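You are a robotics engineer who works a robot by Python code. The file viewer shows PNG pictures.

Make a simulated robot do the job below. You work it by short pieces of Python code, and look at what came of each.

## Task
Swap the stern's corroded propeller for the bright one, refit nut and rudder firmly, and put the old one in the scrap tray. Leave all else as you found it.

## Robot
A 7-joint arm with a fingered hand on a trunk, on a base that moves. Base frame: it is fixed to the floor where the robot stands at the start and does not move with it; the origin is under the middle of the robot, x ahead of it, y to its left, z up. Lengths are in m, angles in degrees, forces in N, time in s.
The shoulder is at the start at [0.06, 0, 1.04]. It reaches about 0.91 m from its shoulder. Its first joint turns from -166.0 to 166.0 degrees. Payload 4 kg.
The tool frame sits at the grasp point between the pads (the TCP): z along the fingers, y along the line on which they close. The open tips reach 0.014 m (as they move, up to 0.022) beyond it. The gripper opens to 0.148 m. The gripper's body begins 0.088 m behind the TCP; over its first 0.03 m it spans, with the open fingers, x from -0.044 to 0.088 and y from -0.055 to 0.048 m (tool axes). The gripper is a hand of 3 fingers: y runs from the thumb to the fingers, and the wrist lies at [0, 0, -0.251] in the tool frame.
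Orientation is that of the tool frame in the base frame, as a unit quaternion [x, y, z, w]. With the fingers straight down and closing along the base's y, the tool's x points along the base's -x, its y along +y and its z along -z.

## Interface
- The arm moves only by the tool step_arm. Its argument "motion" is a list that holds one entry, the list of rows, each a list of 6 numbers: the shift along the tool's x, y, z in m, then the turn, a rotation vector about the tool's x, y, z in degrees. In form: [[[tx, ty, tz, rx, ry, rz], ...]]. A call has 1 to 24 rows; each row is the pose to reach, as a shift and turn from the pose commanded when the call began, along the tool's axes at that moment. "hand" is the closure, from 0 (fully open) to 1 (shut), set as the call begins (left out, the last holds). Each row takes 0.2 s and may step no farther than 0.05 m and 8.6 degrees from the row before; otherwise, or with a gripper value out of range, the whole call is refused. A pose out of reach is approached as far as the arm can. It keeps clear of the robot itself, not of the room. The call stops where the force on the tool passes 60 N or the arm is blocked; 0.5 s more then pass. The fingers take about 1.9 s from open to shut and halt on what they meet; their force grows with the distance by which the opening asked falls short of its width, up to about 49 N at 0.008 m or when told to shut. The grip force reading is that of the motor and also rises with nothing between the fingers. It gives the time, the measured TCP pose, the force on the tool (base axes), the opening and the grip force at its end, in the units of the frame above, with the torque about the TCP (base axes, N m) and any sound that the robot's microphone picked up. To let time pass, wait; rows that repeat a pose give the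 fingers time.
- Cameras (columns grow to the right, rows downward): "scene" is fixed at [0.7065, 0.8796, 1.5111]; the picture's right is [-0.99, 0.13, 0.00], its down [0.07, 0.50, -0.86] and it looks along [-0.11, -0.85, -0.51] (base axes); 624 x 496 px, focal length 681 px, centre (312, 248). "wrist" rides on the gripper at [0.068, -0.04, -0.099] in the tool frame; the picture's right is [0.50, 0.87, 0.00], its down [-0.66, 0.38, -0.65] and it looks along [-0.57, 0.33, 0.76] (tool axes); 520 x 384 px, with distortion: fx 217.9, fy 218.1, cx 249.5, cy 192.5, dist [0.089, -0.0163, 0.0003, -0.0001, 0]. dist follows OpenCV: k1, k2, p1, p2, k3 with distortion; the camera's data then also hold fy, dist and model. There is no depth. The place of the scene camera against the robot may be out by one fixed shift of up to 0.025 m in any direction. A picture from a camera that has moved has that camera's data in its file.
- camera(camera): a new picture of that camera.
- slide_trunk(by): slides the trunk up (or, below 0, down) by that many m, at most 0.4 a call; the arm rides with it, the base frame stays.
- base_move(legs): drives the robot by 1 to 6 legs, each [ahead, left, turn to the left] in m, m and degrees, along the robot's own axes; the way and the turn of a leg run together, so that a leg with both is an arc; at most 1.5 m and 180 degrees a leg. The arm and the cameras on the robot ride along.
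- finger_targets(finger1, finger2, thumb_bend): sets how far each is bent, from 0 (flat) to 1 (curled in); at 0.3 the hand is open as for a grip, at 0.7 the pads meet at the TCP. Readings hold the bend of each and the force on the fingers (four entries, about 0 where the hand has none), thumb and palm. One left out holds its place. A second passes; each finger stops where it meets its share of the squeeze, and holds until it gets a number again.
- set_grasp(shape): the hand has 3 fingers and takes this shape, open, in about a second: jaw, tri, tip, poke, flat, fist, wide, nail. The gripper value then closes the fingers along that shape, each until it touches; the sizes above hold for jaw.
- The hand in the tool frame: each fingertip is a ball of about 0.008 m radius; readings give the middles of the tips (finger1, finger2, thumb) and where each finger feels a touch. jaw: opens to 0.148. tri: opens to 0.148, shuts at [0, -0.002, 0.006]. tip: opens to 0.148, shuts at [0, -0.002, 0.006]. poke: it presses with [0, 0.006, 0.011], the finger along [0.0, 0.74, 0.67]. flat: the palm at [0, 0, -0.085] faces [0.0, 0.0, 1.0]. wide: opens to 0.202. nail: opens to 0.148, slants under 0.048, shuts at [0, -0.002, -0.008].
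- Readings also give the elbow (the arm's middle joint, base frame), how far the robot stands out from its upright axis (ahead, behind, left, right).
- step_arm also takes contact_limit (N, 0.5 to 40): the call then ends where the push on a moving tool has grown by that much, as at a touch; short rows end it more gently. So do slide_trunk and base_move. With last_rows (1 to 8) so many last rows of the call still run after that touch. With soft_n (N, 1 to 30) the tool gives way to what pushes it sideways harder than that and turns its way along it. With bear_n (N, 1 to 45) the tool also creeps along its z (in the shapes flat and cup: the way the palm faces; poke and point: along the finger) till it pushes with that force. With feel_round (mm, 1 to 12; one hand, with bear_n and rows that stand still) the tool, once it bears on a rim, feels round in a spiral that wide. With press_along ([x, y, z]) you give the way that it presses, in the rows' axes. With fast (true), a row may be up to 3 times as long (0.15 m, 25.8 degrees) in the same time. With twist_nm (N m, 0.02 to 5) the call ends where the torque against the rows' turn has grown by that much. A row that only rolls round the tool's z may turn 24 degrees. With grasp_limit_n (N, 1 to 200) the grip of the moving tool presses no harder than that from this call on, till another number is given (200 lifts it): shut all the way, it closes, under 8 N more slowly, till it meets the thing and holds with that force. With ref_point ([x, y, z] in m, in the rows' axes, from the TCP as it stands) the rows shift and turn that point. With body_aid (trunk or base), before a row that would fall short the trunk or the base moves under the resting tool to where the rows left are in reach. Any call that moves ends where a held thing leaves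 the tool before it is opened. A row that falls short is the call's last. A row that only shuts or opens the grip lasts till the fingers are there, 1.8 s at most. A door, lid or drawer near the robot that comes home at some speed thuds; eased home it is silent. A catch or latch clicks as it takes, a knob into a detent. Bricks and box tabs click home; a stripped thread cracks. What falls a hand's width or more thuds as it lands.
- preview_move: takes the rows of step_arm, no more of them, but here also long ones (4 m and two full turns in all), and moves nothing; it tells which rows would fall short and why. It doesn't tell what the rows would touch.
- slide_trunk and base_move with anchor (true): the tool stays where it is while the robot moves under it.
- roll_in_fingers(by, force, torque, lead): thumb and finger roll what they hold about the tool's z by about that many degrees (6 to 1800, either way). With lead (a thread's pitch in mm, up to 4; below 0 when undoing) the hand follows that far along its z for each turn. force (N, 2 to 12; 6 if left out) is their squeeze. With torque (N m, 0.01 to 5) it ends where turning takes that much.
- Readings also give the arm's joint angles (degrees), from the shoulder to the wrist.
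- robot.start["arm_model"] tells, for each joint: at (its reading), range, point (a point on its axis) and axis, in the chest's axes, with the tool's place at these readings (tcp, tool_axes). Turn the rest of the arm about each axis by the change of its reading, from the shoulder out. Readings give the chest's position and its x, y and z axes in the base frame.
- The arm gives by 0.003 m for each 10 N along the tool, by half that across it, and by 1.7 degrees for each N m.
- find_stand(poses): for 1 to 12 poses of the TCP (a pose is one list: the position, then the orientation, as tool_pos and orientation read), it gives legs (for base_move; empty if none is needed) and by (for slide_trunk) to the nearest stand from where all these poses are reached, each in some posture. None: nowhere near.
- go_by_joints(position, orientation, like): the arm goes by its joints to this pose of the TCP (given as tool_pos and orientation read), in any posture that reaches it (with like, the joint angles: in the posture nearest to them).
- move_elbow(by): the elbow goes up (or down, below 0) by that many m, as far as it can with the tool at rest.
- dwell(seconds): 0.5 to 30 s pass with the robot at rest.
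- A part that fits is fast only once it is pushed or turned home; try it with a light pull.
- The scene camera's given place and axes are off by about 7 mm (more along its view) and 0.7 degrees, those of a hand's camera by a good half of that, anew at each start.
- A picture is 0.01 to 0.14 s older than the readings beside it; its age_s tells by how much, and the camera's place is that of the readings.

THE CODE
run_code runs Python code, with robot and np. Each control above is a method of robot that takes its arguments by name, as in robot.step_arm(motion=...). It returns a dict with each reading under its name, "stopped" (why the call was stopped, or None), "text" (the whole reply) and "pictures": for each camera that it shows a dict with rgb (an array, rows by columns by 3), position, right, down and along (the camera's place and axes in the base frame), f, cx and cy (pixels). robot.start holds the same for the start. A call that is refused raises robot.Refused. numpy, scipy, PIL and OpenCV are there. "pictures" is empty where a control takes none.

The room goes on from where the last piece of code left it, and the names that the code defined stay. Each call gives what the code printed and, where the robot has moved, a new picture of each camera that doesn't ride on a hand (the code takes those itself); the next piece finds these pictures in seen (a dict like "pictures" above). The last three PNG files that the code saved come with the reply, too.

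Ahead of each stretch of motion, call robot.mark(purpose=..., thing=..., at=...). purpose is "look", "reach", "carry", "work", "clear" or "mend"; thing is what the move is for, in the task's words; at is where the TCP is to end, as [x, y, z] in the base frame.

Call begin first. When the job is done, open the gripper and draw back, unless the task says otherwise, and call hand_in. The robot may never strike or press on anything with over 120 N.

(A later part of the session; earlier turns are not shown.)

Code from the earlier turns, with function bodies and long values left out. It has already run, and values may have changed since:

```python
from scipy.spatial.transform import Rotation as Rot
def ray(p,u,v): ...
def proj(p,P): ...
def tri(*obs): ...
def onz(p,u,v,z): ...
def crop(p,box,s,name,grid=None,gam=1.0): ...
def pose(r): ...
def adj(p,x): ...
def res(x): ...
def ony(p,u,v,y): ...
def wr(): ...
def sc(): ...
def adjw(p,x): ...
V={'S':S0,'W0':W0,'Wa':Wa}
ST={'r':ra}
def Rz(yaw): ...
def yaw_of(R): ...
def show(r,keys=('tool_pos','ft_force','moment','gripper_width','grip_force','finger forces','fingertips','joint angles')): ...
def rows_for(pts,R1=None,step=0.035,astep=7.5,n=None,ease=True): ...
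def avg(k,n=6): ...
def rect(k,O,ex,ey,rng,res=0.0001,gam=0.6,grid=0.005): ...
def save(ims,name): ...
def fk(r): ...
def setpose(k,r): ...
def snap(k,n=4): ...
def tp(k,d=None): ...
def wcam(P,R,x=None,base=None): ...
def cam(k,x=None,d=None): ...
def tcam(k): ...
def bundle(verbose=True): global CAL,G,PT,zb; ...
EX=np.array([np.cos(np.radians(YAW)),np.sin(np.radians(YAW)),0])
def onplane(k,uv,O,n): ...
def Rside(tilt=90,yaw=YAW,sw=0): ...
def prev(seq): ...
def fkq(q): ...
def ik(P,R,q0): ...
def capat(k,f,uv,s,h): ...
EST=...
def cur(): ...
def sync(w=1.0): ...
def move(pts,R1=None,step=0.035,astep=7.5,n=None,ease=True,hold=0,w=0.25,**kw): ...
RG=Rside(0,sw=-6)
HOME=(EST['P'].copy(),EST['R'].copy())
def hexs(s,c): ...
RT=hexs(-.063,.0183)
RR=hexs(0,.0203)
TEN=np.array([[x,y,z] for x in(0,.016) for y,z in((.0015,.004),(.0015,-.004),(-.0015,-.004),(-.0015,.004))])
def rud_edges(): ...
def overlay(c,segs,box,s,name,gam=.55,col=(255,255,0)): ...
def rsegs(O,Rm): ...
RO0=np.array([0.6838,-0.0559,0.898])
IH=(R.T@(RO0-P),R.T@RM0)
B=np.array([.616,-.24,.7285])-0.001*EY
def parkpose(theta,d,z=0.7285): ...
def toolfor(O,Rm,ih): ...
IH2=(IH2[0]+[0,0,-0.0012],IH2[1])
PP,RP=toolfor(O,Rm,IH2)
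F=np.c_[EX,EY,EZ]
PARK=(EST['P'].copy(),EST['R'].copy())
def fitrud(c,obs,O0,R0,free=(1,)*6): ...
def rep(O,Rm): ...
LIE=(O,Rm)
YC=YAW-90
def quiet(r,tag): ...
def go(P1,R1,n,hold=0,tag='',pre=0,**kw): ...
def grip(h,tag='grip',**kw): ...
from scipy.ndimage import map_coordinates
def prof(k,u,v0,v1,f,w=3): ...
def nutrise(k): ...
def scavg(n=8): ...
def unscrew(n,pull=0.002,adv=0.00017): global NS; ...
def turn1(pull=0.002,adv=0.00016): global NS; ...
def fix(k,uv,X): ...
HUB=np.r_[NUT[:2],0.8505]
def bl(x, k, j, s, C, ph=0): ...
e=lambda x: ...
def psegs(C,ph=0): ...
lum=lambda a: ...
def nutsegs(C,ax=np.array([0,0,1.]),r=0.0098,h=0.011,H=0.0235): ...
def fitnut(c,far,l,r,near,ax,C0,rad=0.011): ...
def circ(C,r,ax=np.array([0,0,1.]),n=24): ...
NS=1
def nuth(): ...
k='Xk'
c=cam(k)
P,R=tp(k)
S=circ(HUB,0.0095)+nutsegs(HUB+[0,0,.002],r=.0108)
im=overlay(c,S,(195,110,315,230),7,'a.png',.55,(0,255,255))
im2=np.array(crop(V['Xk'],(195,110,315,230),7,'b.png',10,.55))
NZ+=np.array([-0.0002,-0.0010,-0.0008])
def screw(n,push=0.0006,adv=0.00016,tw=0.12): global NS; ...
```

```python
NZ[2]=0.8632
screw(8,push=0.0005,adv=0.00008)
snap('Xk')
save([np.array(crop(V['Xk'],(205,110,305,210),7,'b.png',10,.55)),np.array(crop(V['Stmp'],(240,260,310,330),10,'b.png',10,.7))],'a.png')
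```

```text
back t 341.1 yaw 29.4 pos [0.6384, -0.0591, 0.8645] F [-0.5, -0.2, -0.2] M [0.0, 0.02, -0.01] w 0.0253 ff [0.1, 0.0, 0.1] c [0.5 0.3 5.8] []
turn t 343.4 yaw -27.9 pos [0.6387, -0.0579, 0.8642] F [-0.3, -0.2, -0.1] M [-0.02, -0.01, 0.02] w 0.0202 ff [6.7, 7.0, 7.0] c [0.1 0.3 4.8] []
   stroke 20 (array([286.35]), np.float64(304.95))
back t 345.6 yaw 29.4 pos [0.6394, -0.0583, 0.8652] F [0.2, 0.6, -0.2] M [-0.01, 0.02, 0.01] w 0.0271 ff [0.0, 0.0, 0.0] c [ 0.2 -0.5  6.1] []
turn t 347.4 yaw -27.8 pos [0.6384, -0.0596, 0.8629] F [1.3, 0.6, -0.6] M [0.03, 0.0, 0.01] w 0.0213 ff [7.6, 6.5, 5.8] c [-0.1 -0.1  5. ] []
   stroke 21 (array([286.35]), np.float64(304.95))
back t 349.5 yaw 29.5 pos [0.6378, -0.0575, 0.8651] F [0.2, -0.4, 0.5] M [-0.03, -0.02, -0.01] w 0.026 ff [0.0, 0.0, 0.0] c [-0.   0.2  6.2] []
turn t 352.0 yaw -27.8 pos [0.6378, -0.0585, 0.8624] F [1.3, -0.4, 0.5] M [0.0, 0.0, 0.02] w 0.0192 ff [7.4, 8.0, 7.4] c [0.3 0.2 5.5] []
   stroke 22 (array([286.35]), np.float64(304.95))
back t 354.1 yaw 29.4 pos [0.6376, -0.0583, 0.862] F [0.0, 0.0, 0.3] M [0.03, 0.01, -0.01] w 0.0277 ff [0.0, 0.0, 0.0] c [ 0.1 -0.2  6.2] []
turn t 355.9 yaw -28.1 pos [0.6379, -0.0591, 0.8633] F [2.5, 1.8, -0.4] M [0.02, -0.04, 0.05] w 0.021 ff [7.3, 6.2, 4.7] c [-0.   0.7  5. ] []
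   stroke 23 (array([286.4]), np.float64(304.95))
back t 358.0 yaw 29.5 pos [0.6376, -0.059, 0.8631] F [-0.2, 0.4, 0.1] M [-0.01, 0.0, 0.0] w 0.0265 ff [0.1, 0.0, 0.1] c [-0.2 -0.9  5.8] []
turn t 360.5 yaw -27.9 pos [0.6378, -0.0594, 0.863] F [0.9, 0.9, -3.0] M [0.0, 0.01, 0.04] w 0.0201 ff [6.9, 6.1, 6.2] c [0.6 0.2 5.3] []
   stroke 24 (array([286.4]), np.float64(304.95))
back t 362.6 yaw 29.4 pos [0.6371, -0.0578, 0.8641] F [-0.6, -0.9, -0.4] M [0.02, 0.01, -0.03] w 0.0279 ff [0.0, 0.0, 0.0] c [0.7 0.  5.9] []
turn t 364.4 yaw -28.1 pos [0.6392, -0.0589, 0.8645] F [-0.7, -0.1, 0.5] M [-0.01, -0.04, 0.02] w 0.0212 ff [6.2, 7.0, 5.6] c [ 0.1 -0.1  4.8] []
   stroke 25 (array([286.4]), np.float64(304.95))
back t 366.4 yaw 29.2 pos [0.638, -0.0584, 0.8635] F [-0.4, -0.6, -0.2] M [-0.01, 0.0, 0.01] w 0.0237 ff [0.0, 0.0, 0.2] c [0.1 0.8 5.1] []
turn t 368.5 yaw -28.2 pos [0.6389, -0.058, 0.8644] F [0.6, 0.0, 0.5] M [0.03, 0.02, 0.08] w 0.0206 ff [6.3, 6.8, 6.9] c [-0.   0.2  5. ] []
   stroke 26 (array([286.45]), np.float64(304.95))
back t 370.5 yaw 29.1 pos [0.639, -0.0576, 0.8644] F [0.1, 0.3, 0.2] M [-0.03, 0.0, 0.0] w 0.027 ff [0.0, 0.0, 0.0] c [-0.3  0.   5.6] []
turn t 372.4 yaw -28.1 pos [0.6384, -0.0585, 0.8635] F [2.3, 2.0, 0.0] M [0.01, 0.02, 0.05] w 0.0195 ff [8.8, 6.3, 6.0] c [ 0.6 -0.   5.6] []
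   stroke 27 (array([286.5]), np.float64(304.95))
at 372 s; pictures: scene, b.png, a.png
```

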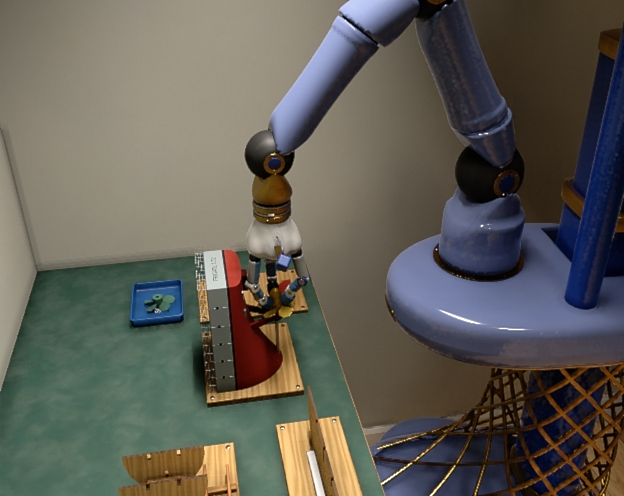

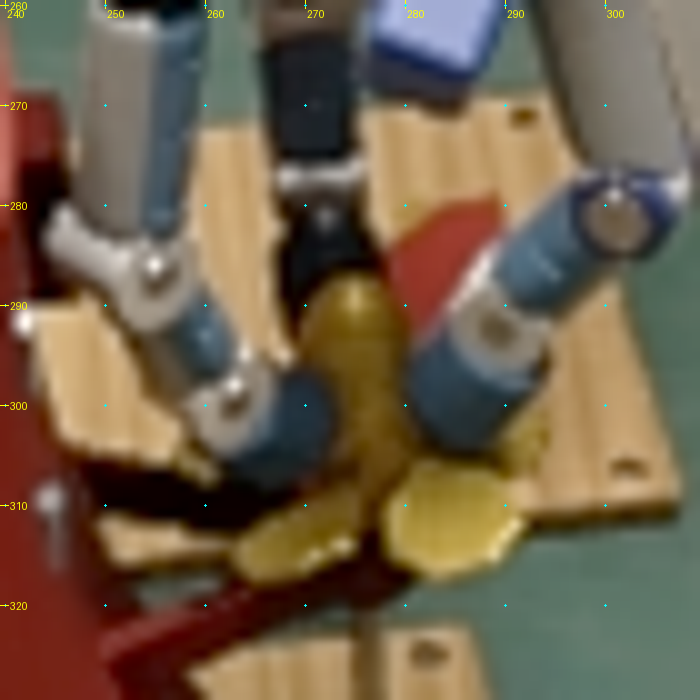

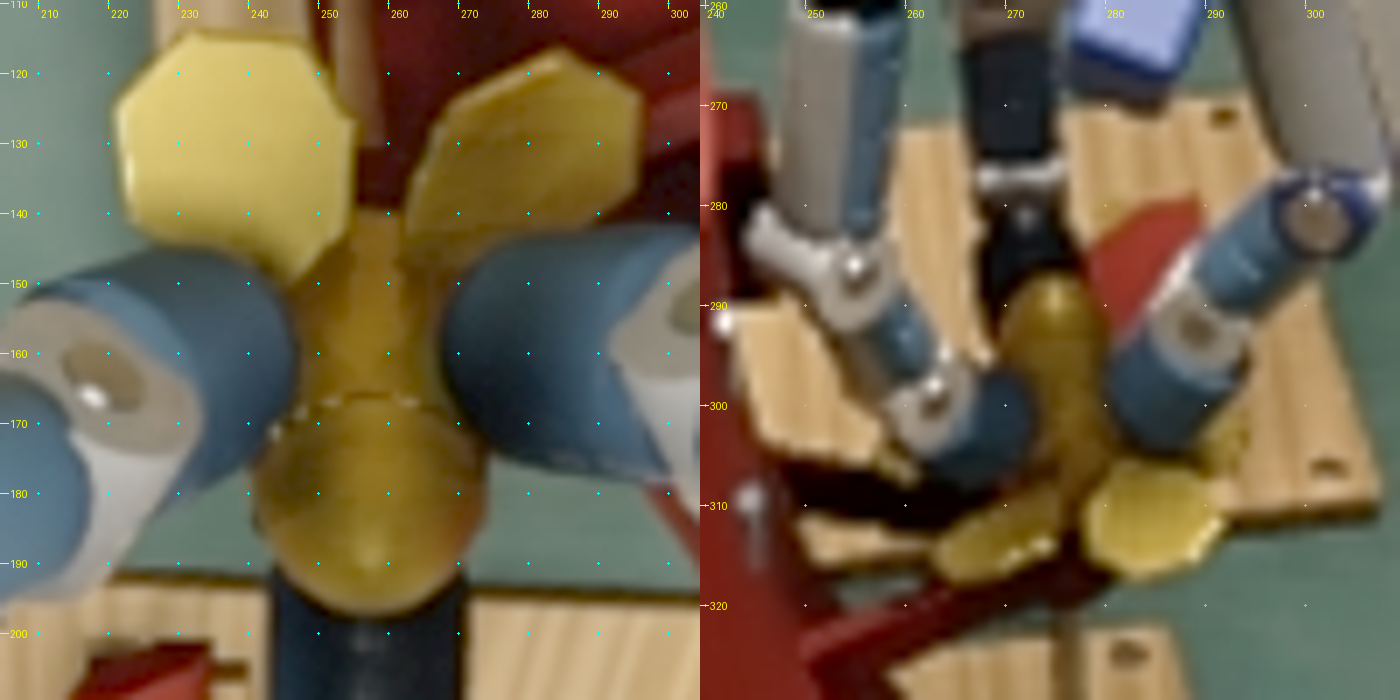

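```python
for k in ['Wt','Wu','Wv','Ww','Wx','Wy','Wz','WA','WB','WC','WD','WE','Xj','Xl','Xk']:
    P,R=tp(k);print(k,P.round(4),round(yaw_of(R)-YC,1))
V['Stmp']=scavg(16)
save([np.array(crop(V[k],(255,275,295,320),12,'b.png',5,.7)) for k in ('S','Sm','Stmp')],'a.png')
save([np.array(crop(V[k],(220,115,290,205),5,'b.png',10,.55)) for k in ('Wx','Wy','Wz','WA','Xk')],'b.png')
```

```text
Wt [ 0.6382 -0.0587  0.8632] 0.1
Wu [ 0.6371 -0.0576  0.8626] 32.9
Wv [ 0.6389 -0.0591  0.8625] 25.5
Ww [ 0.6362 -0.0645  0.8634] 28.8
Wx [ 0.6393 -0.0585  0.8844] -29.1
Wy [ 0.6396 -0.0568  0.8638] -27.0
Wz [ 0.6381 -0.0566  0.8634] 29.2
WA [ 0.6383 -0.0587  0.8638] 30.3
WB [ 0.6381 -0.0565  0.8695] 30.0
WC [ 0.639  -0.0563  0.8651] -28.1
WD [ 0.6381 -0.0579  0.865 ] 30.1
WE [ 0.6384 -0.057   0.8666] -28.3
Xj [ 0.6381 -0.0592  0.8694] 28.8
Xl [ 0.6371 -0.0568  0.8662] 29.2
Xk [ 0.6388 -0.0587  0.8632] -28.1
at 372 s; pictures: a.png, b.png
```

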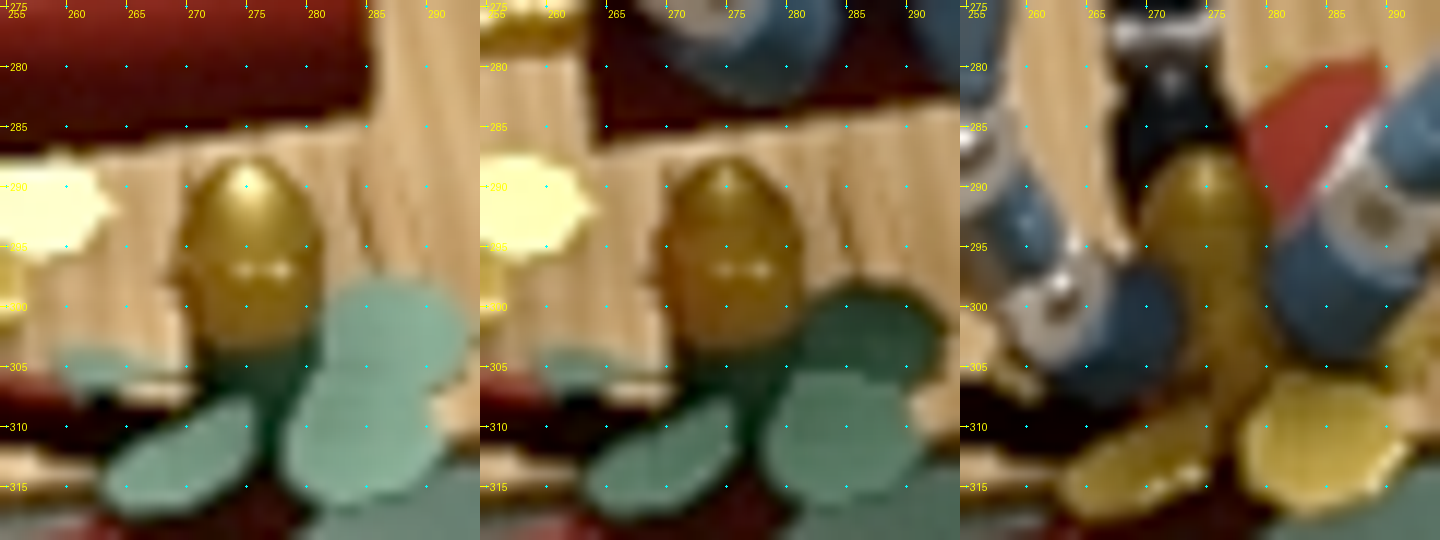

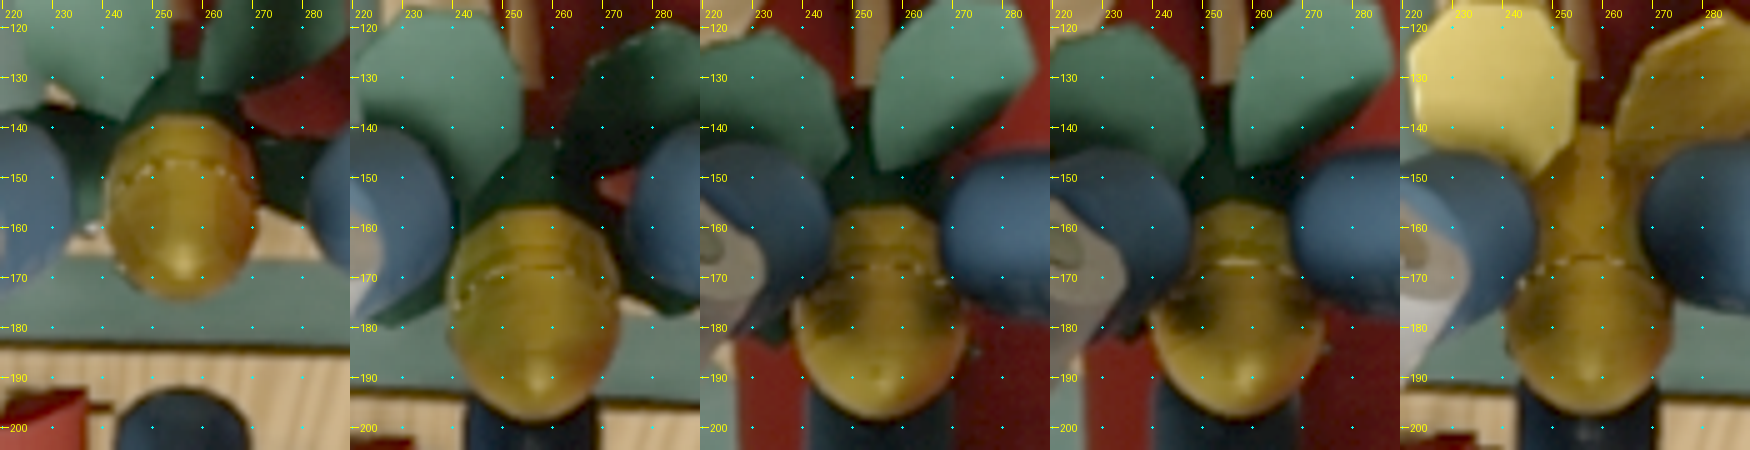

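```python
NZ[:]=[0.6381,-0.0586,0.8628]
screw(4,push=0.0005,adv=0.0)
snap('Xk')
save([np.array(crop(V['Xk'],(205,110,305,210),7,'b.png',10,.55)),np.array(crop(V['Stmp'],(240,260,310,330),10,'b.png',10,.7))],'a.png')
```

```text
back t 374.5 yaw 29.4 pos [0.6376, -0.0577, 0.8631] F [0.6, 0.2, 0.2] M [-0.02, 0.0, -0.01] w 0.0287 ff [0.0, 0.0, 0.0] c [ 0.3 -0.2  5.1] []
turn t 376.8 yaw -27.9 pos [0.6404, -0.0579, 0.8629] F [3.7, 1.3, 0.3] M [0.01, 0.01, 0.15] w 0.0217 ff [6.7, 7.9, 5.6] c [0.3 0.3 5. ] []
   stroke 28 (array([286.75]), np.float64(304.95))
time_s: 376.8
tool_pos: [0.6404, -0.0579, 0.8629]
orientation: [0.844, 0.536, 0.0, 0.001]
ft_force: [3.7, 1.3, 0.3]
moment: [0.01, 0.01, 0.15]
gripper_width: 0.0217
grip_force: 8.6
shape: tip
bend: [0.67, 0.66, 0.64]
finger forces: [6.7, 7.9, 0.0, 0.0, 5.6, 0.0]
fingertips: [[0.0129, 0.0079, 0.0056], [-0.0121, 0.01, 0.0054], [0.0001, -0.0169, 0.004]]
touch: [[0.0077, 0.0053, 0.0055], [-0.0092, 0.0063, 0.0052], [-0.0004, -0.0109, 0.0043]]
joint angles: [-11.7, 19.1, -3.7, 122.7, 1.8, 38.2, 31.7]
elbow: [0.4109, -0.0847, 1.3461]
joints allow a turn about the tool's z of: [200.0, -260.0]
trunk travel left (down, up): [-0.474, 0.116]
robot x, y, heading: [0.2124, -0.1139, -0.1]
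stands out: [0.483, 0.35, 0.318, 0.32]
chest position: [0.2095, -0.1112, 1.0387]
chest axes: [[1.0, -0.0034, -0.0003], [0.0034, 1.0, -0.0002], [0.0003, 0.0002, 1.0]]
at 377 s; pictures: scene, b.png, a.png
```

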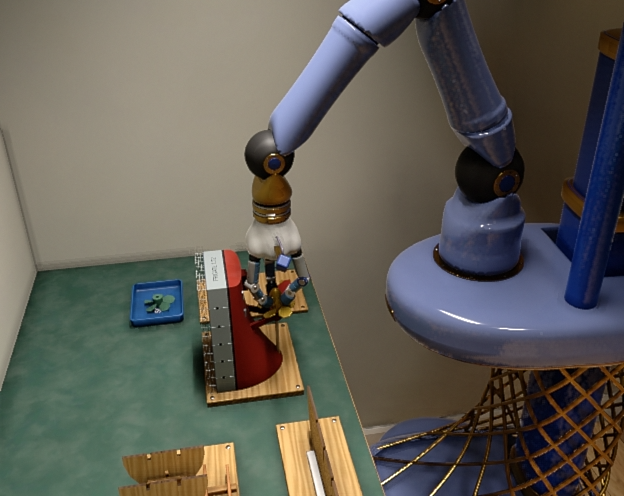

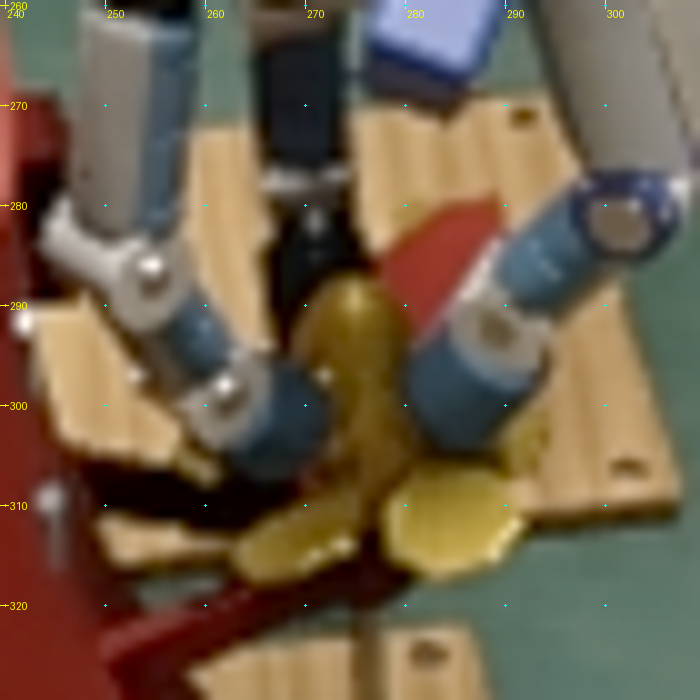

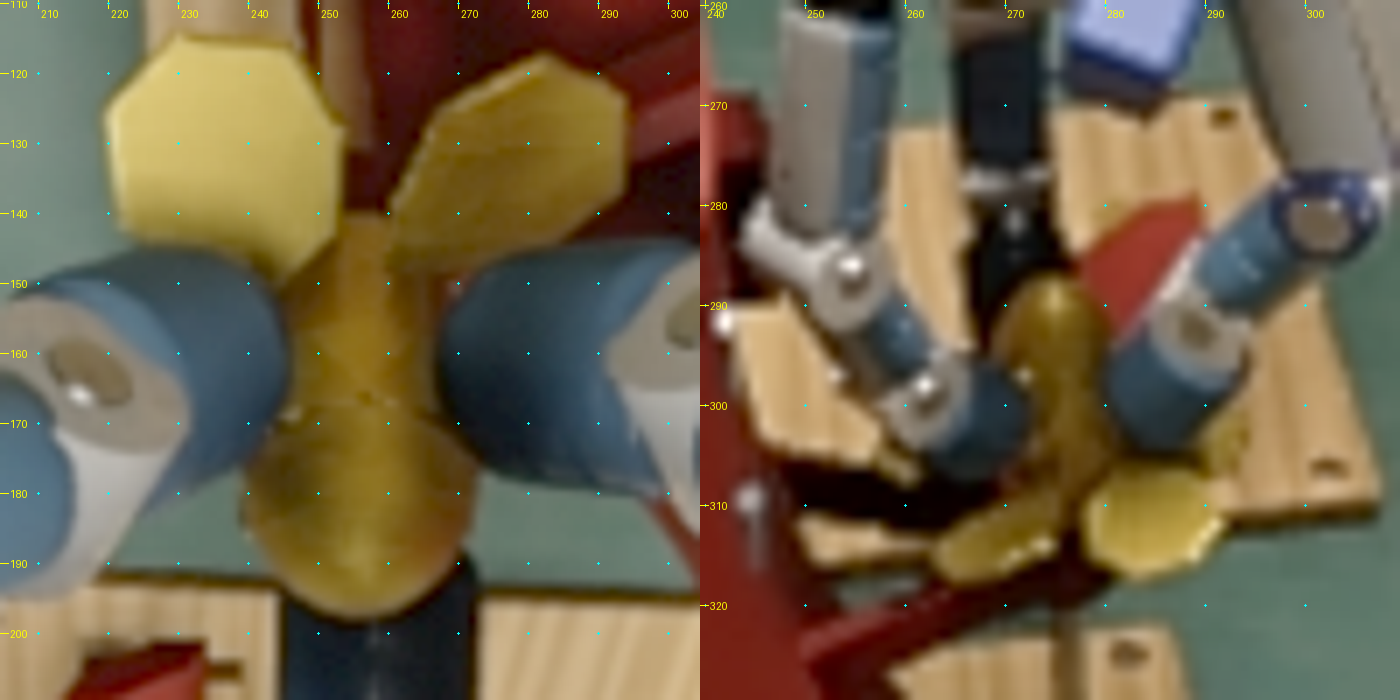

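```python
go(NZ,Rz(YC+29),4,pre=1,tag='back',hand=0.818)
snap('Xm')
r=go(NZ-[0,0,0.0005],Rz(YC-6),7,pre=1,hold=2,tag='tight',hand=0.91,grasp_limit_n=15,twist_nm=0.22)
print(r['text']);print(nuth())
snap('Xn')
save([np.array(crop(V[k],(205,110,305,210),7,'b.png',10,.55)) for k in ('Xm','Xn')],'a.png')
```

```text
back t 378.7 yaw 29.1 pos [0.6382, -0.0577, 0.8643] F [-0.3, 0.2, 0.4] M [-0.02, -0.02, 0.03] w 0.0243 ff [0.0, 0.3, 0.3] c [-0.4  0.4  5.5] []
tight t 381.2 yaw -5.7 pos [0.6394, -0.057, 0.8628] F [1.18, 2.83, 0.33] M [0.04, -0.01, 0.19] w 0.0205 ff [12.5, 15.2, 12.4] c [0.4 0.2 4.7] []
time_s: 381.2
tool_pos: [0.6394, -0.057, 0.8628]
orientation: [0.725, 0.689, 0.0, 0.001]
ft_force: [2.3, 3.4, -0.1]
mean force: [1.18, 2.83, 0.33]
moment: [0.04, -0.01, 0.19]
gripper_width: 0.0205
grip_force: 15.0
shape: tip
bend: [0.68, 0.66, 0.64]
finger forces: [12.5, 15.2, 0.1, 0.1, 12.4, 0.0]
fingertips: [[0.0136, 0.0052, 0.0035], [-0.012, 0.0113, 0.005], [-0.0005, -0.0159, 0.0055]]
touch: [[0.0082, 0.0035, 0.0038], [-0.0088, 0.0075, 0.0053], [-0.0005, -0.0114, 0.0044]]
joint angles: [-7.8, 19.1, 0.9, 122.7, -0.7, 38.1, 12.0]
elbow: [0.4124, -0.0936, 1.3474]
joints allow a turn about the tool's z of: [220.0, -240.0]
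trunk travel left (down, up): [-0.474, 0.116]
robot x, y, heading: [0.2123, -0.1139, -0.1]
stands out: [0.48, 0.35, 0.318, 0.32]
chest position: [0.2094, -0.111, 1.0387]
chest axes: [[1.0, -0.0033, -0.0002], [0.0033, 1.0, -0.0003], [0.0002, 0.0003, 1.0]]
(array([285.3]), np.float64(304.95))
at 381 s; pictures: scene, b.png, a.png
```

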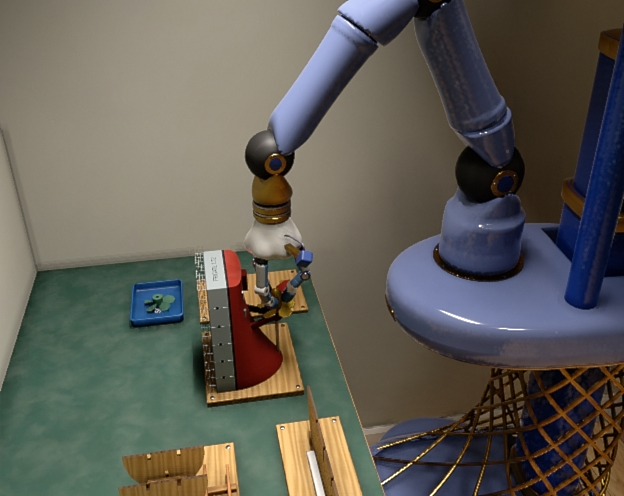

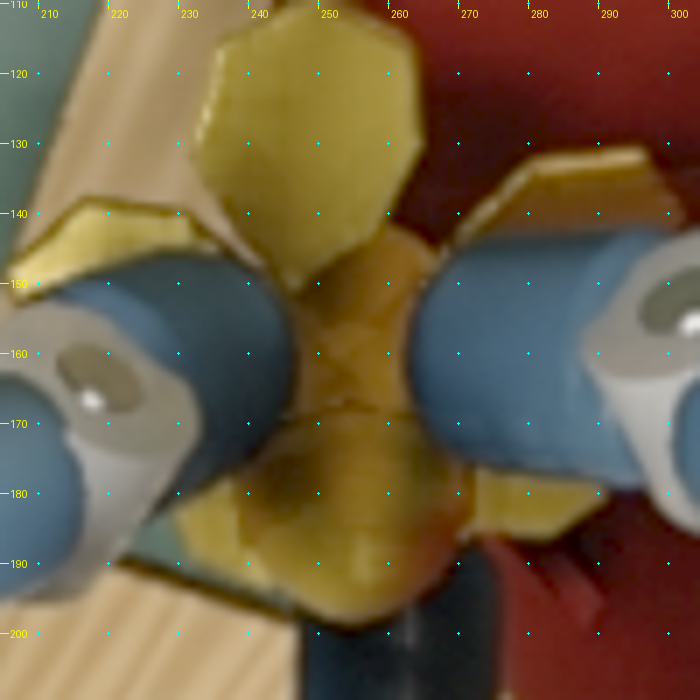

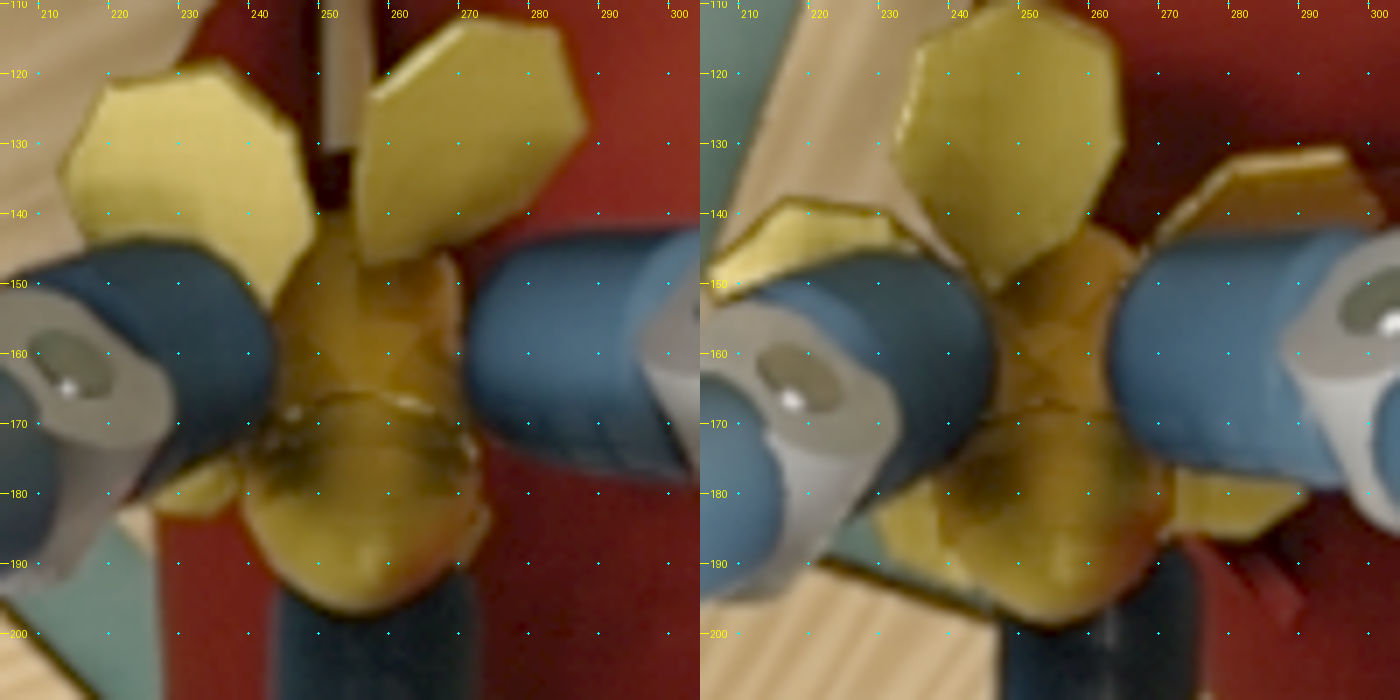

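```python
r=go(NZ-[0,0,0.0005],Rz(YC-24),5,hold=2,tag='tight',twist_nm=0.08)
print(r['text'])
snap('Xo')
save([np.array(crop(V[k],(205,110,305,210),7,'b.png',10,.55)) for k in ('Xn','Xo')],'a.png')
```

```text
tight t 382.8 yaw -20.4 pos [0.64, -0.0574, 0.8629] F [2.6, 0.1, -0.4] M [0.01, 0.01, 0.28] w 0.0203 ff [11.9, 17.3, 14.7] c [-0.4 -0.5  4.2] ['stopped in row 6: the torque grew by the amount asked; the commanded pose is now the measured one']
time_s: 382.8
tool_pos: [0.64, -0.0574, 0.8629]
orientation: [0.807, 0.59, 0.001, 0.001]
ft_force: [2.6, 0.1, -0.4]
moment: [0.01, 0.01, 0.28]
gripper_width: 0.0203
grip_force: 15.4
shape: tip
bend: [0.68, 0.66, 0.64]
finger forces: [11.9, 17.3, 0.0, 0.0, 14.7, 0.0]
fingertips: [[0.0115, 0.0059, 0.004], [-0.0128, 0.0097, 0.0048], [0.0001, -0.0171, 0.0037]]
touch: [[0.0071, 0.005, 0.0037], [-0.0104, 0.0058, 0.0041], [-0.0001, -0.0116, 0.0052]]
joint angles: [-10.4, 19.3, -2.1, 122.5, 1.0, 38.2, 25.1]
elbow: [0.4132, -0.0859, 1.3446]
joints allow a turn about the tool's z of: [200.0, -250.0]
trunk travel left (down, up): [-0.474, 0.116]
robot x, y, heading: [0.2123, -0.1139, -0.1]
stands out: [0.481, 0.35, 0.318, 0.32]
chest position: [0.2093, -0.1113, 1.0387]
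chest axes: [[1.0, -0.0035, -0.0002], [0.0035, 1.0, -0.0001], [0.0002, 0.0001, 1.0]]
stopped in row 6: the torque grew by the amount asked; the commanded pose is now the measured one
at 383 s; pictures: scene, b.png, a.png
```

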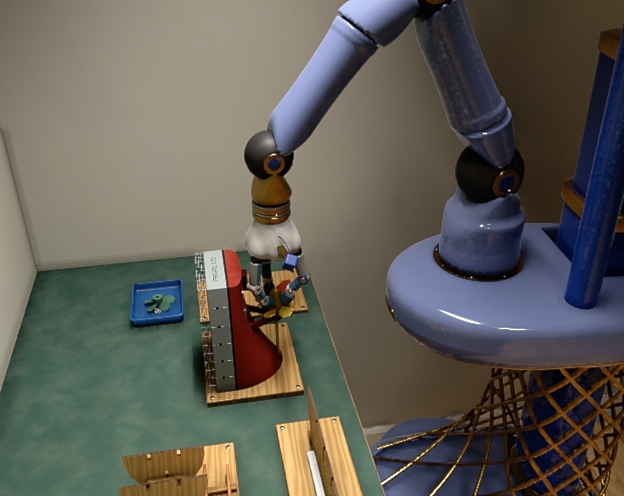

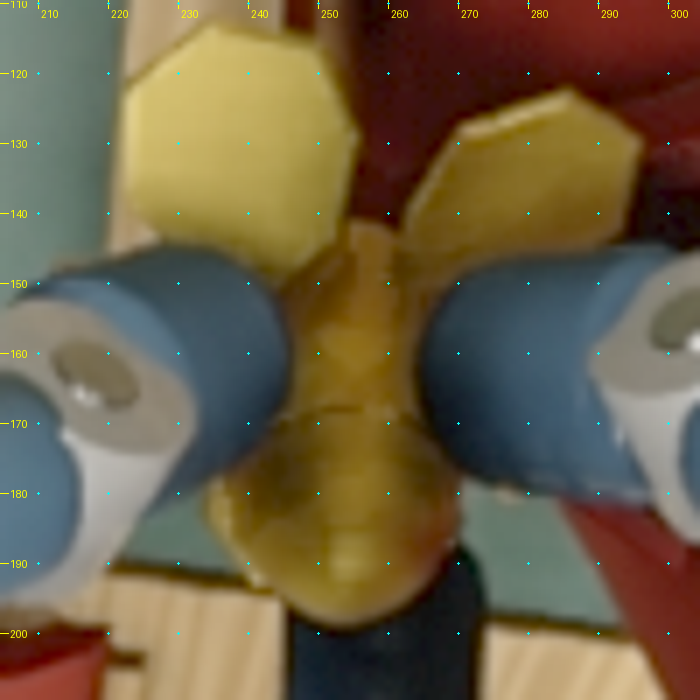

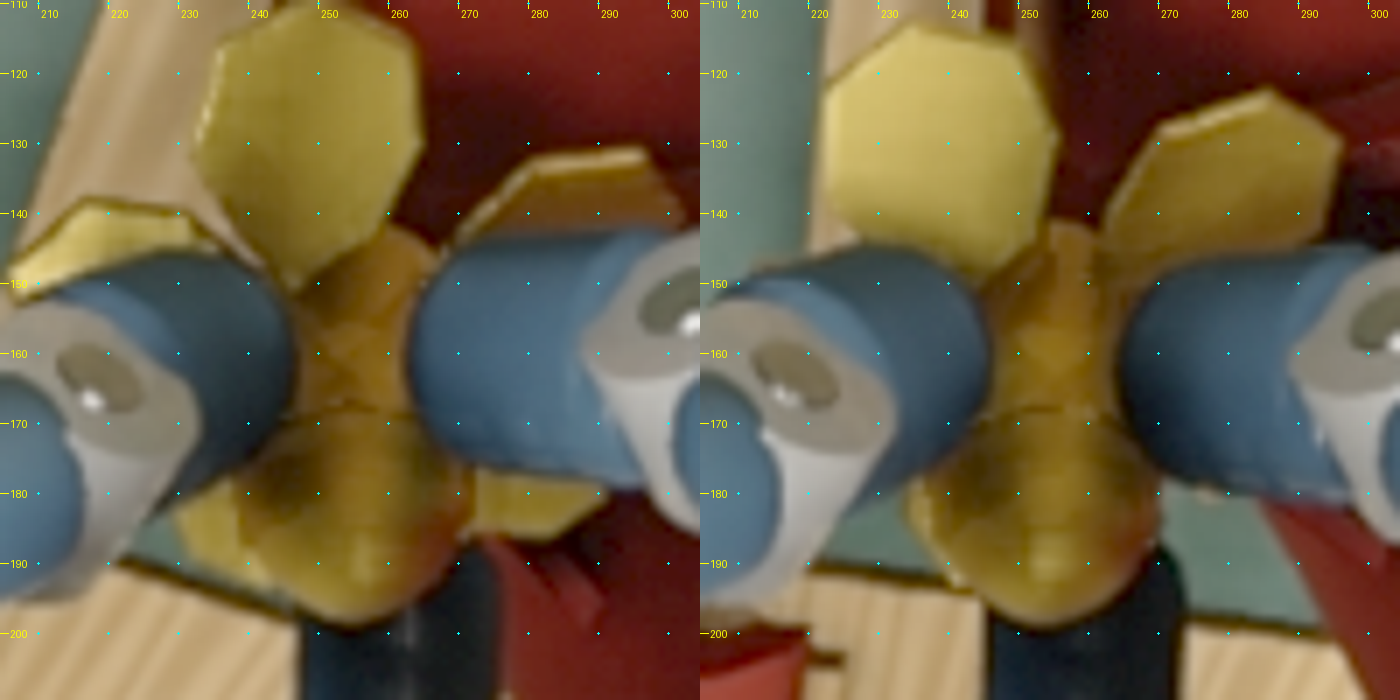

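```python
print('RT',RT.round(4));print('RR',RR.round(4));print('TEN',np.round(TEN,4))
print('LIE',LIE);rep(*LIE)
print('B',B,'PARK',PARK,'RP',RP.round(3));print('IH',IH,'IH2',IH2);print('HOME',HOME,'RG',RG.round(3),'RO0',RO0)
for k in ['Wl','Wm','Wn','Wo','Wp','Wq','Wr','Ws']:
    P,R=tp(k);print(k,P.round(4),round(yaw_of(R)-YC,1),R[:,2].round(3))
c=cam('Xo');uv=proj(c,LIE[0])[0];print(uv)
crop(V['Xo'],(0,0,520,384),2.5,'a.png',None,.7)
s=scavg(8);V['Stmp']=s
ims=[]
for k in ['Wl','Wm']:
    ims.append(np.array(crop(V[k],(130,80,400,330),3,'b.png',None,.55)))
save(ims,'b.png')
```

```text
RT [[-0.063   0.      0.0183]
 [-0.063   0.0055  0.0095]
 [-0.063   0.0055 -0.0095]
 [-0.063   0.     -0.0183]
 [-0.063  -0.0055 -0.0095]
 [-0.063  -0.0055  0.0095]]
RR [[ 0.      0.      0.0203]
 [ 0.      0.0055  0.0095]
 [ 0.      0.0055 -0.0095]
 [ 0.      0.     -0.0203]
 [ 0.     -0.0055 -0.0095]
 [ 0.     -0.0055  0.0095]]
TEN [[ 0.      0.0015  0.004 ]
 [ 0.      0.0015 -0.004 ]
 [ 0.     -0.0015 -0.004 ]
 [ 0.     -0.0015  0.004 ]
 [ 0.016   0.0015  0.004 ]
 [ 0.016   0.0015 -0.004 ]
 [ 0.016  -0.0015 -0.004 ]
 [ 0.016  -0.0015  0.004 ]]
LIE (array([ 0.61098227, -0.27060933,  0.74080273]), array([[ 0.0208356 ,  0.61513783, -0.78814423],
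       [-0.99930382,  0.03721516,  0.00262814],
       [ 0.03094758,  0.78754078,  0.61548498]]))
tip foot [ 9.6 32.9 -0.9]
tip ucrease [-15.6  34.   11.9]
tip top [-19.2  34.4  21.6]
root foot [  9.5 -30.2  -0.2]
root top [-22.5 -28.5  24.8]
lean 52.0
B [ 0.61604798 -0.24099885  0.7285    ] PARK (array([ 0.61060078, -0.23085739,  0.75815   ]), array([[-0.0141459 ,  0.98889272,  0.14795633],
       [ 0.99087313,  0.03370191, -0.13051676],
       [-0.13405348,  0.14475968, -0.98034397]])) RP [[-0.014  0.99   0.143]
 [ 0.991  0.033 -0.13 ]
 [-0.134  0.14  -0.981]]
IH (array([-0.03815391, -0.00102143,  0.01456405]), array([[-0.99438231, -0.00258739, -0.10581651],
       [-0.00248302,  0.99999629, -0.00111813],
       [ 0.10581901, -0.0008491 , -0.99438504]])) IH2 (array([-0.03815391, -0.00352143,  0.01386405]), array([[-0.99427419,  0.01486534, -0.10581991],
       [ 0.01487173,  0.99988914,  0.00072879],
       [ 0.10581901, -0.0008491 , -0.99438504]]))
HOME (array([ 0.64427382, -0.05719949,  0.90800035]), array([[-0.99331042, -0.04754679,  0.10523171],
       [-0.0471898 ,  0.99886863,  0.00588112],
       [-0.10539228,  0.00087591, -0.99443034]])) RG [[-0.993 -0.048  0.104]
 [-0.048  0.999  0.005]
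 [-0.105  0.    -0.995]] RO0 [ 0.6838 -0.0559  0.898 ]
Wl [ 0.6443 -0.0569  0.9084] 90.1 [ 0.106  0.004 -0.994]
Wm [ 0.617  -0.0599  0.9072] 90.1 [ 0.109  0.004 -0.994]
Wn [ 0.6139 -0.2312  0.7788] -1.0 [ 0.146 -0.131 -0.981]
Wo [ 0.6113 -0.231   0.7578] -0.9 [ 0.147 -0.131 -0.981]
Wp [ 0.6108 -0.2309  0.7586] -0.8 [ 0.146 -0.133 -0.98 ]
Wq [ 0.6011 -0.2016  0.8509] 0.1 [-0.005  0.001 -1.   ]
Wr [ 0.6381 -0.0583  0.894 ] -0.0 [-0.005 -0.003 -1.   ]
Ws [ 0.6388 -0.0579  0.8616] 0.0 [-0.005  0.    -1.   ]
[206.04393787 230.84902962]
at 383 s; pictures: a.png, b.png
```

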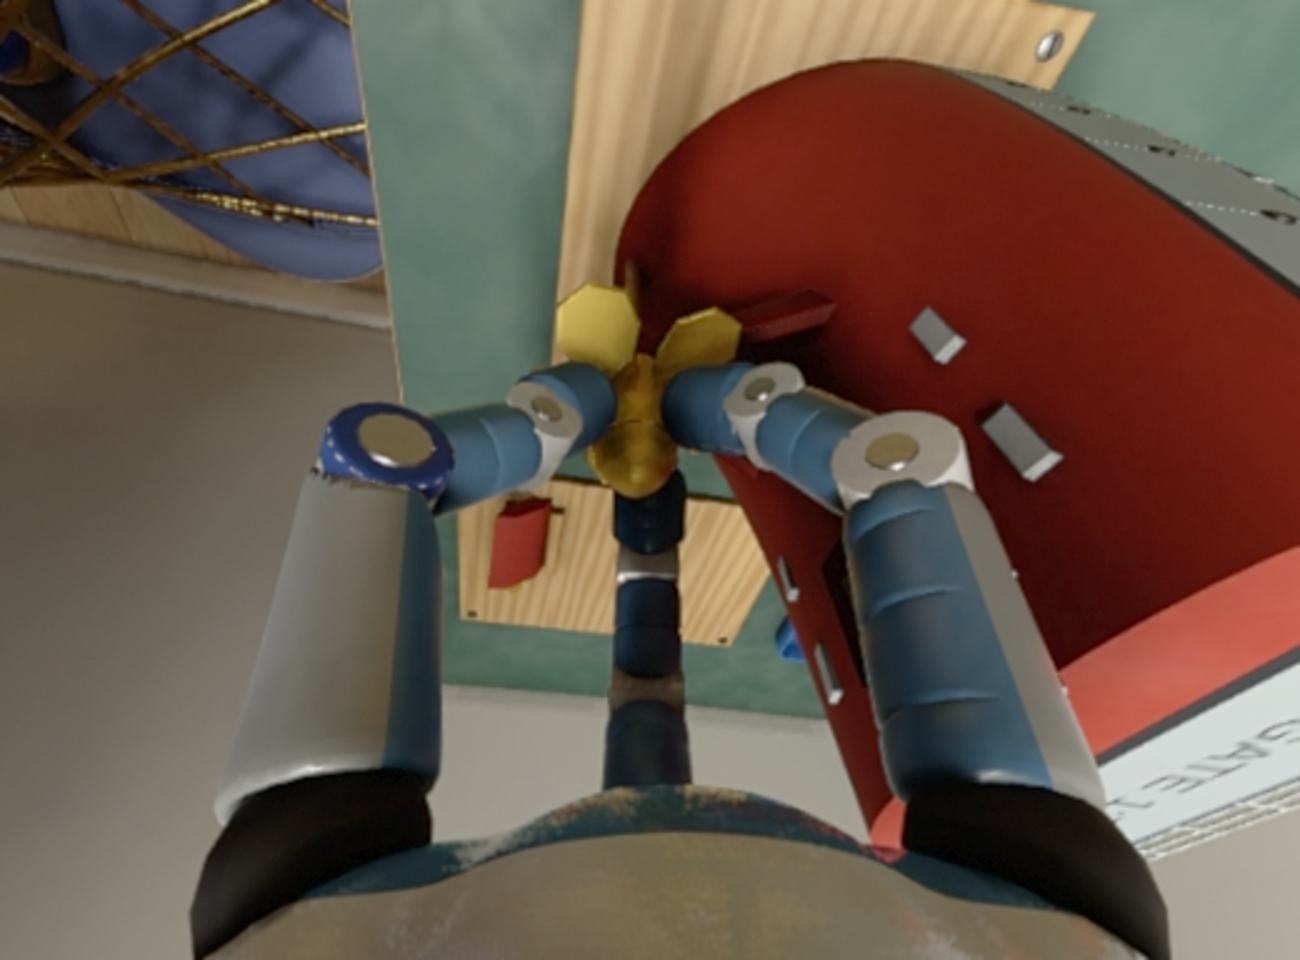

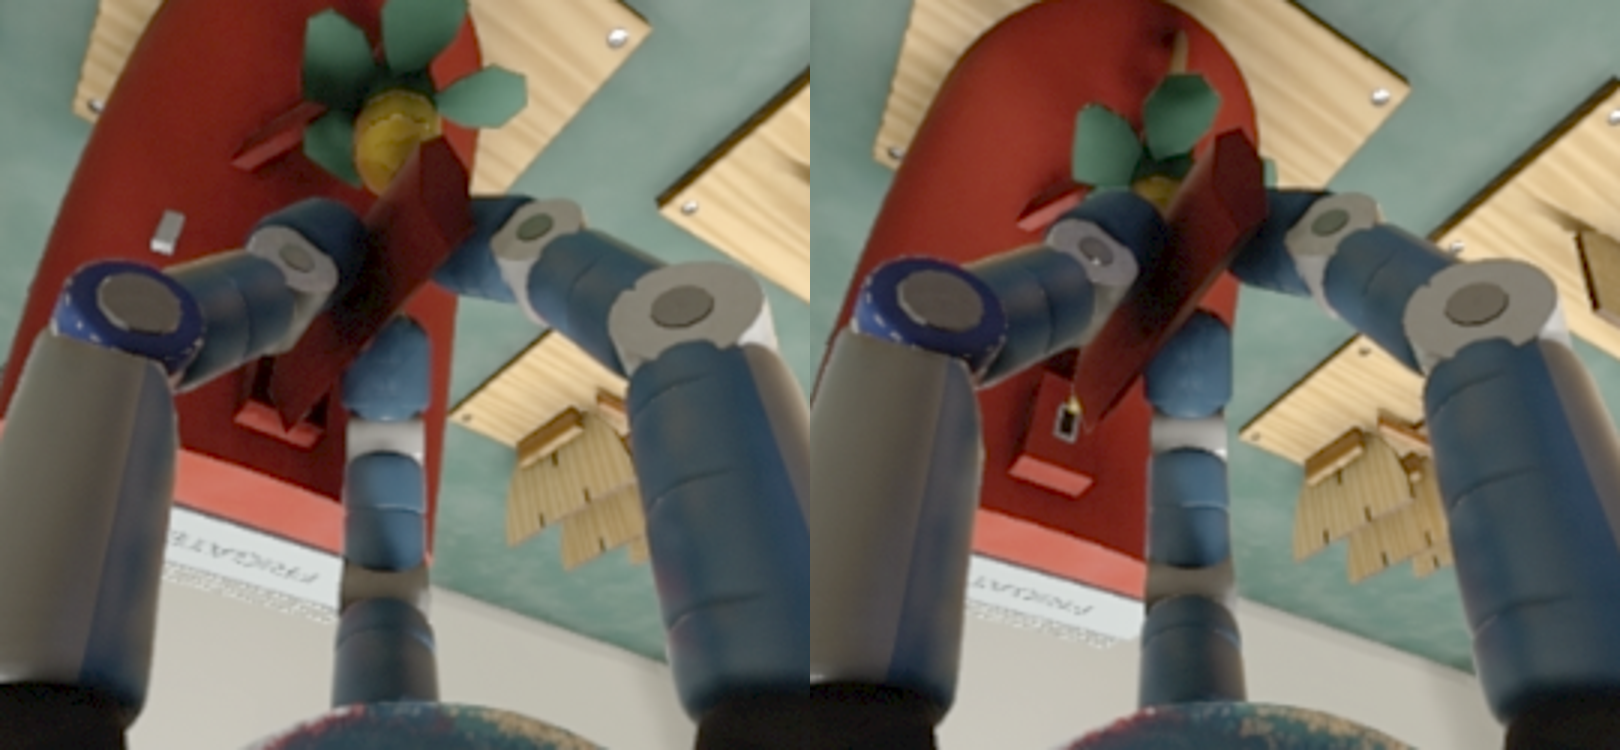

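```python
UP=parkpose(8,0.016);rep(*UP)
if UP[1][:,2]@EX>0:
    UP=parkpose(-8,0.016);rep(*UP)
IH3=(np.array([-0.0388,-0.0044,0.0134]),Rot.from_euler('y',0,degrees=True).as_matrix()@np.array([[-0.99438,0,-0.10582],[0,1,0],[0.10582,0,-0.99438]]))
PG,RGp=toolfor(*UP,IH3);RGp=Rot.from_matrix(RGp).as_matrix()
print(PG,RGp.round(3))
def tips(P,R,h):
    T=np.array([[0.071-0.064*h,0.041-0.037*h,0.0055],[-0.071+0.064*h,0.041-0.037*h,0.0055],[0,-0.082+0.074*h,0.0055]])
    return ((P+T@R.T-B)@F*1000).round(1)
for h in (0.55,0.65,0.8,0.865): print(h,tips(PG,RGp,h).tolist())
robot.mark(purpose='clear',thing='nut',at=[0.632,-0.075,0.897])
EST['P'][:2]=[0.6388,-0.0582]
P0,R0=cur();R1=Rz(YC-8)
rv=Rot.from_matrix(R0.T@R1).as_rotvec(degrees=True)
pts=[P0,np.array([0.6385,-0.0584,0.870]),np.array([0.638,-0.0586,0.884]),np.array([0.636,-0.063,0.895]),np.array([0.630,-0.082,0.898])]
rows=[list(map(float,np.r_[R0.T@(p-P0),rv*f])) for p,f in zip(pts,(0,0.1,0.35,0.7,1))]
r=quiet(robot.step_arm(motion=[rows],hand=0.80),'release');EST['P']=pts[-1];EST['R']=R1
HOV=PG+np.array([0,0,0.030])
robot.mark(purpose='reach',thing='rudder',at=list(PG))
if not r['stopped']:
    move([(0.620,-0.13,0.885),(0.613,-0.20,0.835),HOV],RGp,step=0.035,hold=1,hand=0.55)
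snap('Xp')
c=cam('Xp')
im=overlay(c,rsegs(*LIE),(150,70,370,290),5,'a.png',.7)
```

```text
tip foot [ 6. 33.  0.]
tip ucrease [-3.3 33.9 26.8]
tip top [ 0.9 34.2 36.2]
root foot [  6. -30.   0.]
root top [  0.4 -28.7  40.2]
lean 8.0
[ 0.6219431  -0.22979571  0.75708534] [[-0.028  0.989  0.144]
 [ 0.99   0.048 -0.13 ]
 [-0.136  0.139 -0.981]]
0.55 [[28.3, 45.6, 21.2], [27.0, -25.3, 30.9], [-33.7, 10.2, 17.4]]
0.65 [[24.5, 39.3, 21.6], [23.4, -19.0, 29.5], [-26.4, 10.2, 18.5]]
0.8 [[18.9, 29.8, 22.1], [18.1, -9.5, 27.5], [-15.4, 10.2, 20.0]]
0.865 [[16.4, 25.6, 22.3], [15.8, -5.3, 26.6], [-10.6, 10.2, 20.7]]
release t 385.1 yaw -8.3 pos [0.6309, -0.0808, 0.8957] F [-0.4, 0.4, 0.0] M [-0.02, 0.0, 0.0] w 0.0288 ff [0.0, 0.0, 0.0] c [-0.3 -0.6  6.1] []
t 387.2 stopped: None yaw -88.07 z-axis [ 0.1396 -0.1335 -0.9812]
  tool_pos [0.6203, -0.2276, 0.7888]; ft_force [-1.6, 0.5, 0.7]; moment [0.0, 0.02, -0.01]; gripper_width 0.0657; grip_force 0.1; finger forces [0.0, 0.0, 0.0, 0.1, 0.0, 0.0]; fingertips [[0.0359, 0.0217, 0.006], [-0.0363, 0.0215, 0.0056], [0.0, -0.0413, 0.0059]]; joint angles [6.4, 26.4, -8.9, 133.8, -8.1, 10.3, -7.9]
  >> joints allow a turn about the tool's z of: [260.0, -220.0]
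  meas-target mm [-1.6  2.2  1.7]
at 387 s; pictures: scene, a.png
```

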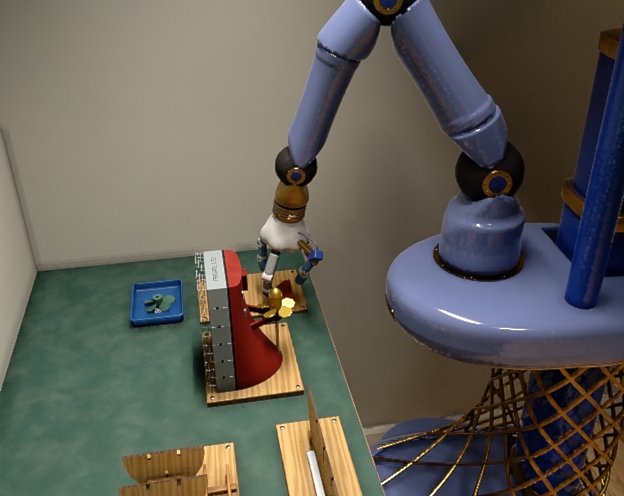

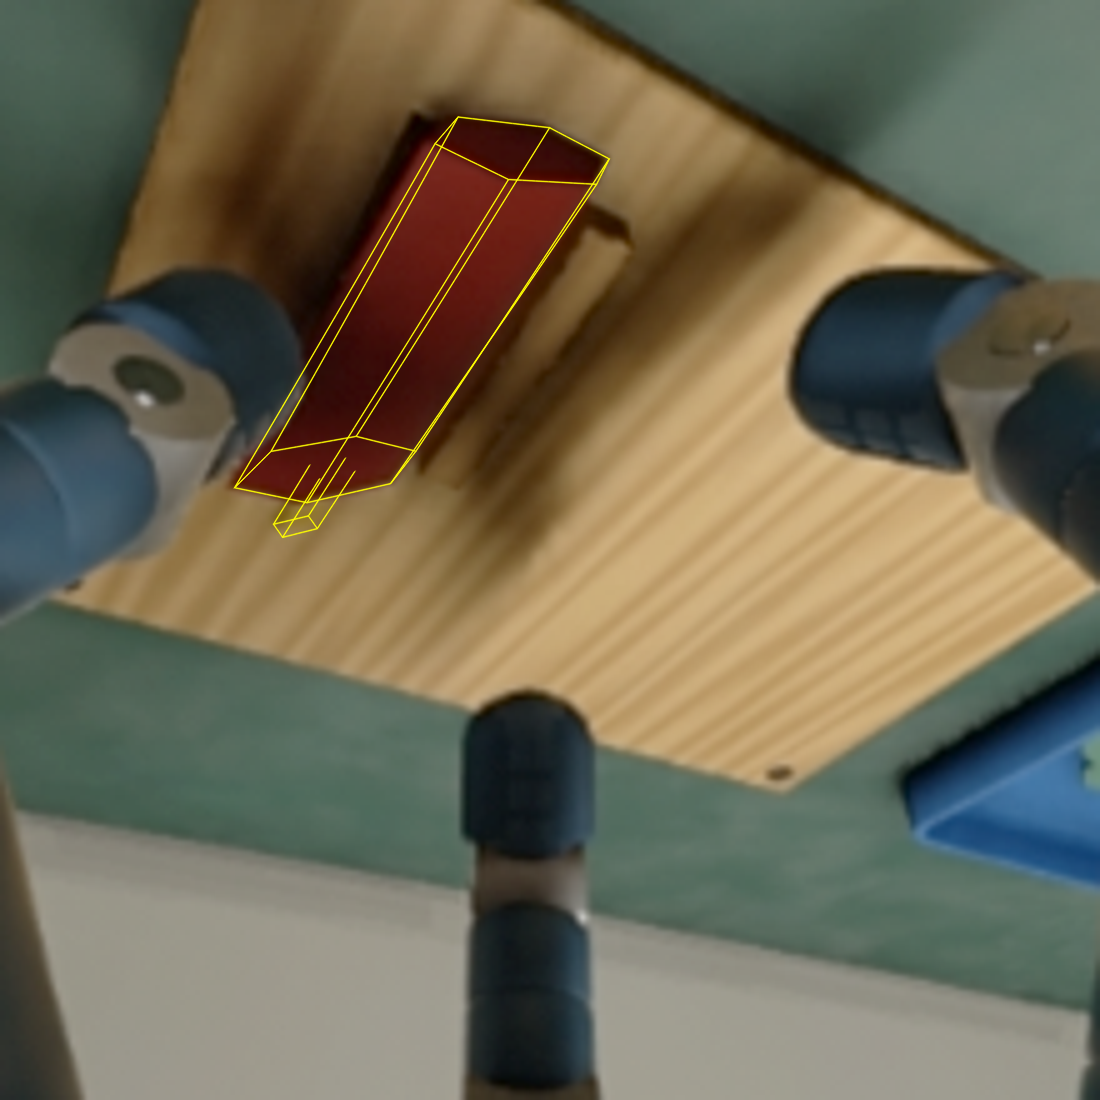

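```python
def battens():
    S=[]
    for x0,x1 in((-0.0188,-0.0108),(0.0092,0.0172)):
        q=[B+F@np.array([x,y,z]) for z in(0,0.007) for x,y in((x0,-.0275),(x1,-.0275),(x1,.0275),(x0,.0275))]
        S+=[(q[4+i],q[4+(i+1)%4]) for i in range(4)]+[(q[i],q[4+i]) for i in range(4)]
    return S
box=(195,80,290,185)
im=overlay(c,rsegs(*LIE)+battens(),box,9,'a.png',.5)
im2=np.array(crop(c,box,9,'b.png',5,.5))
save([im,im2],'a.png')
```

```text
at 387 s; pictures: b.png, a.png
```

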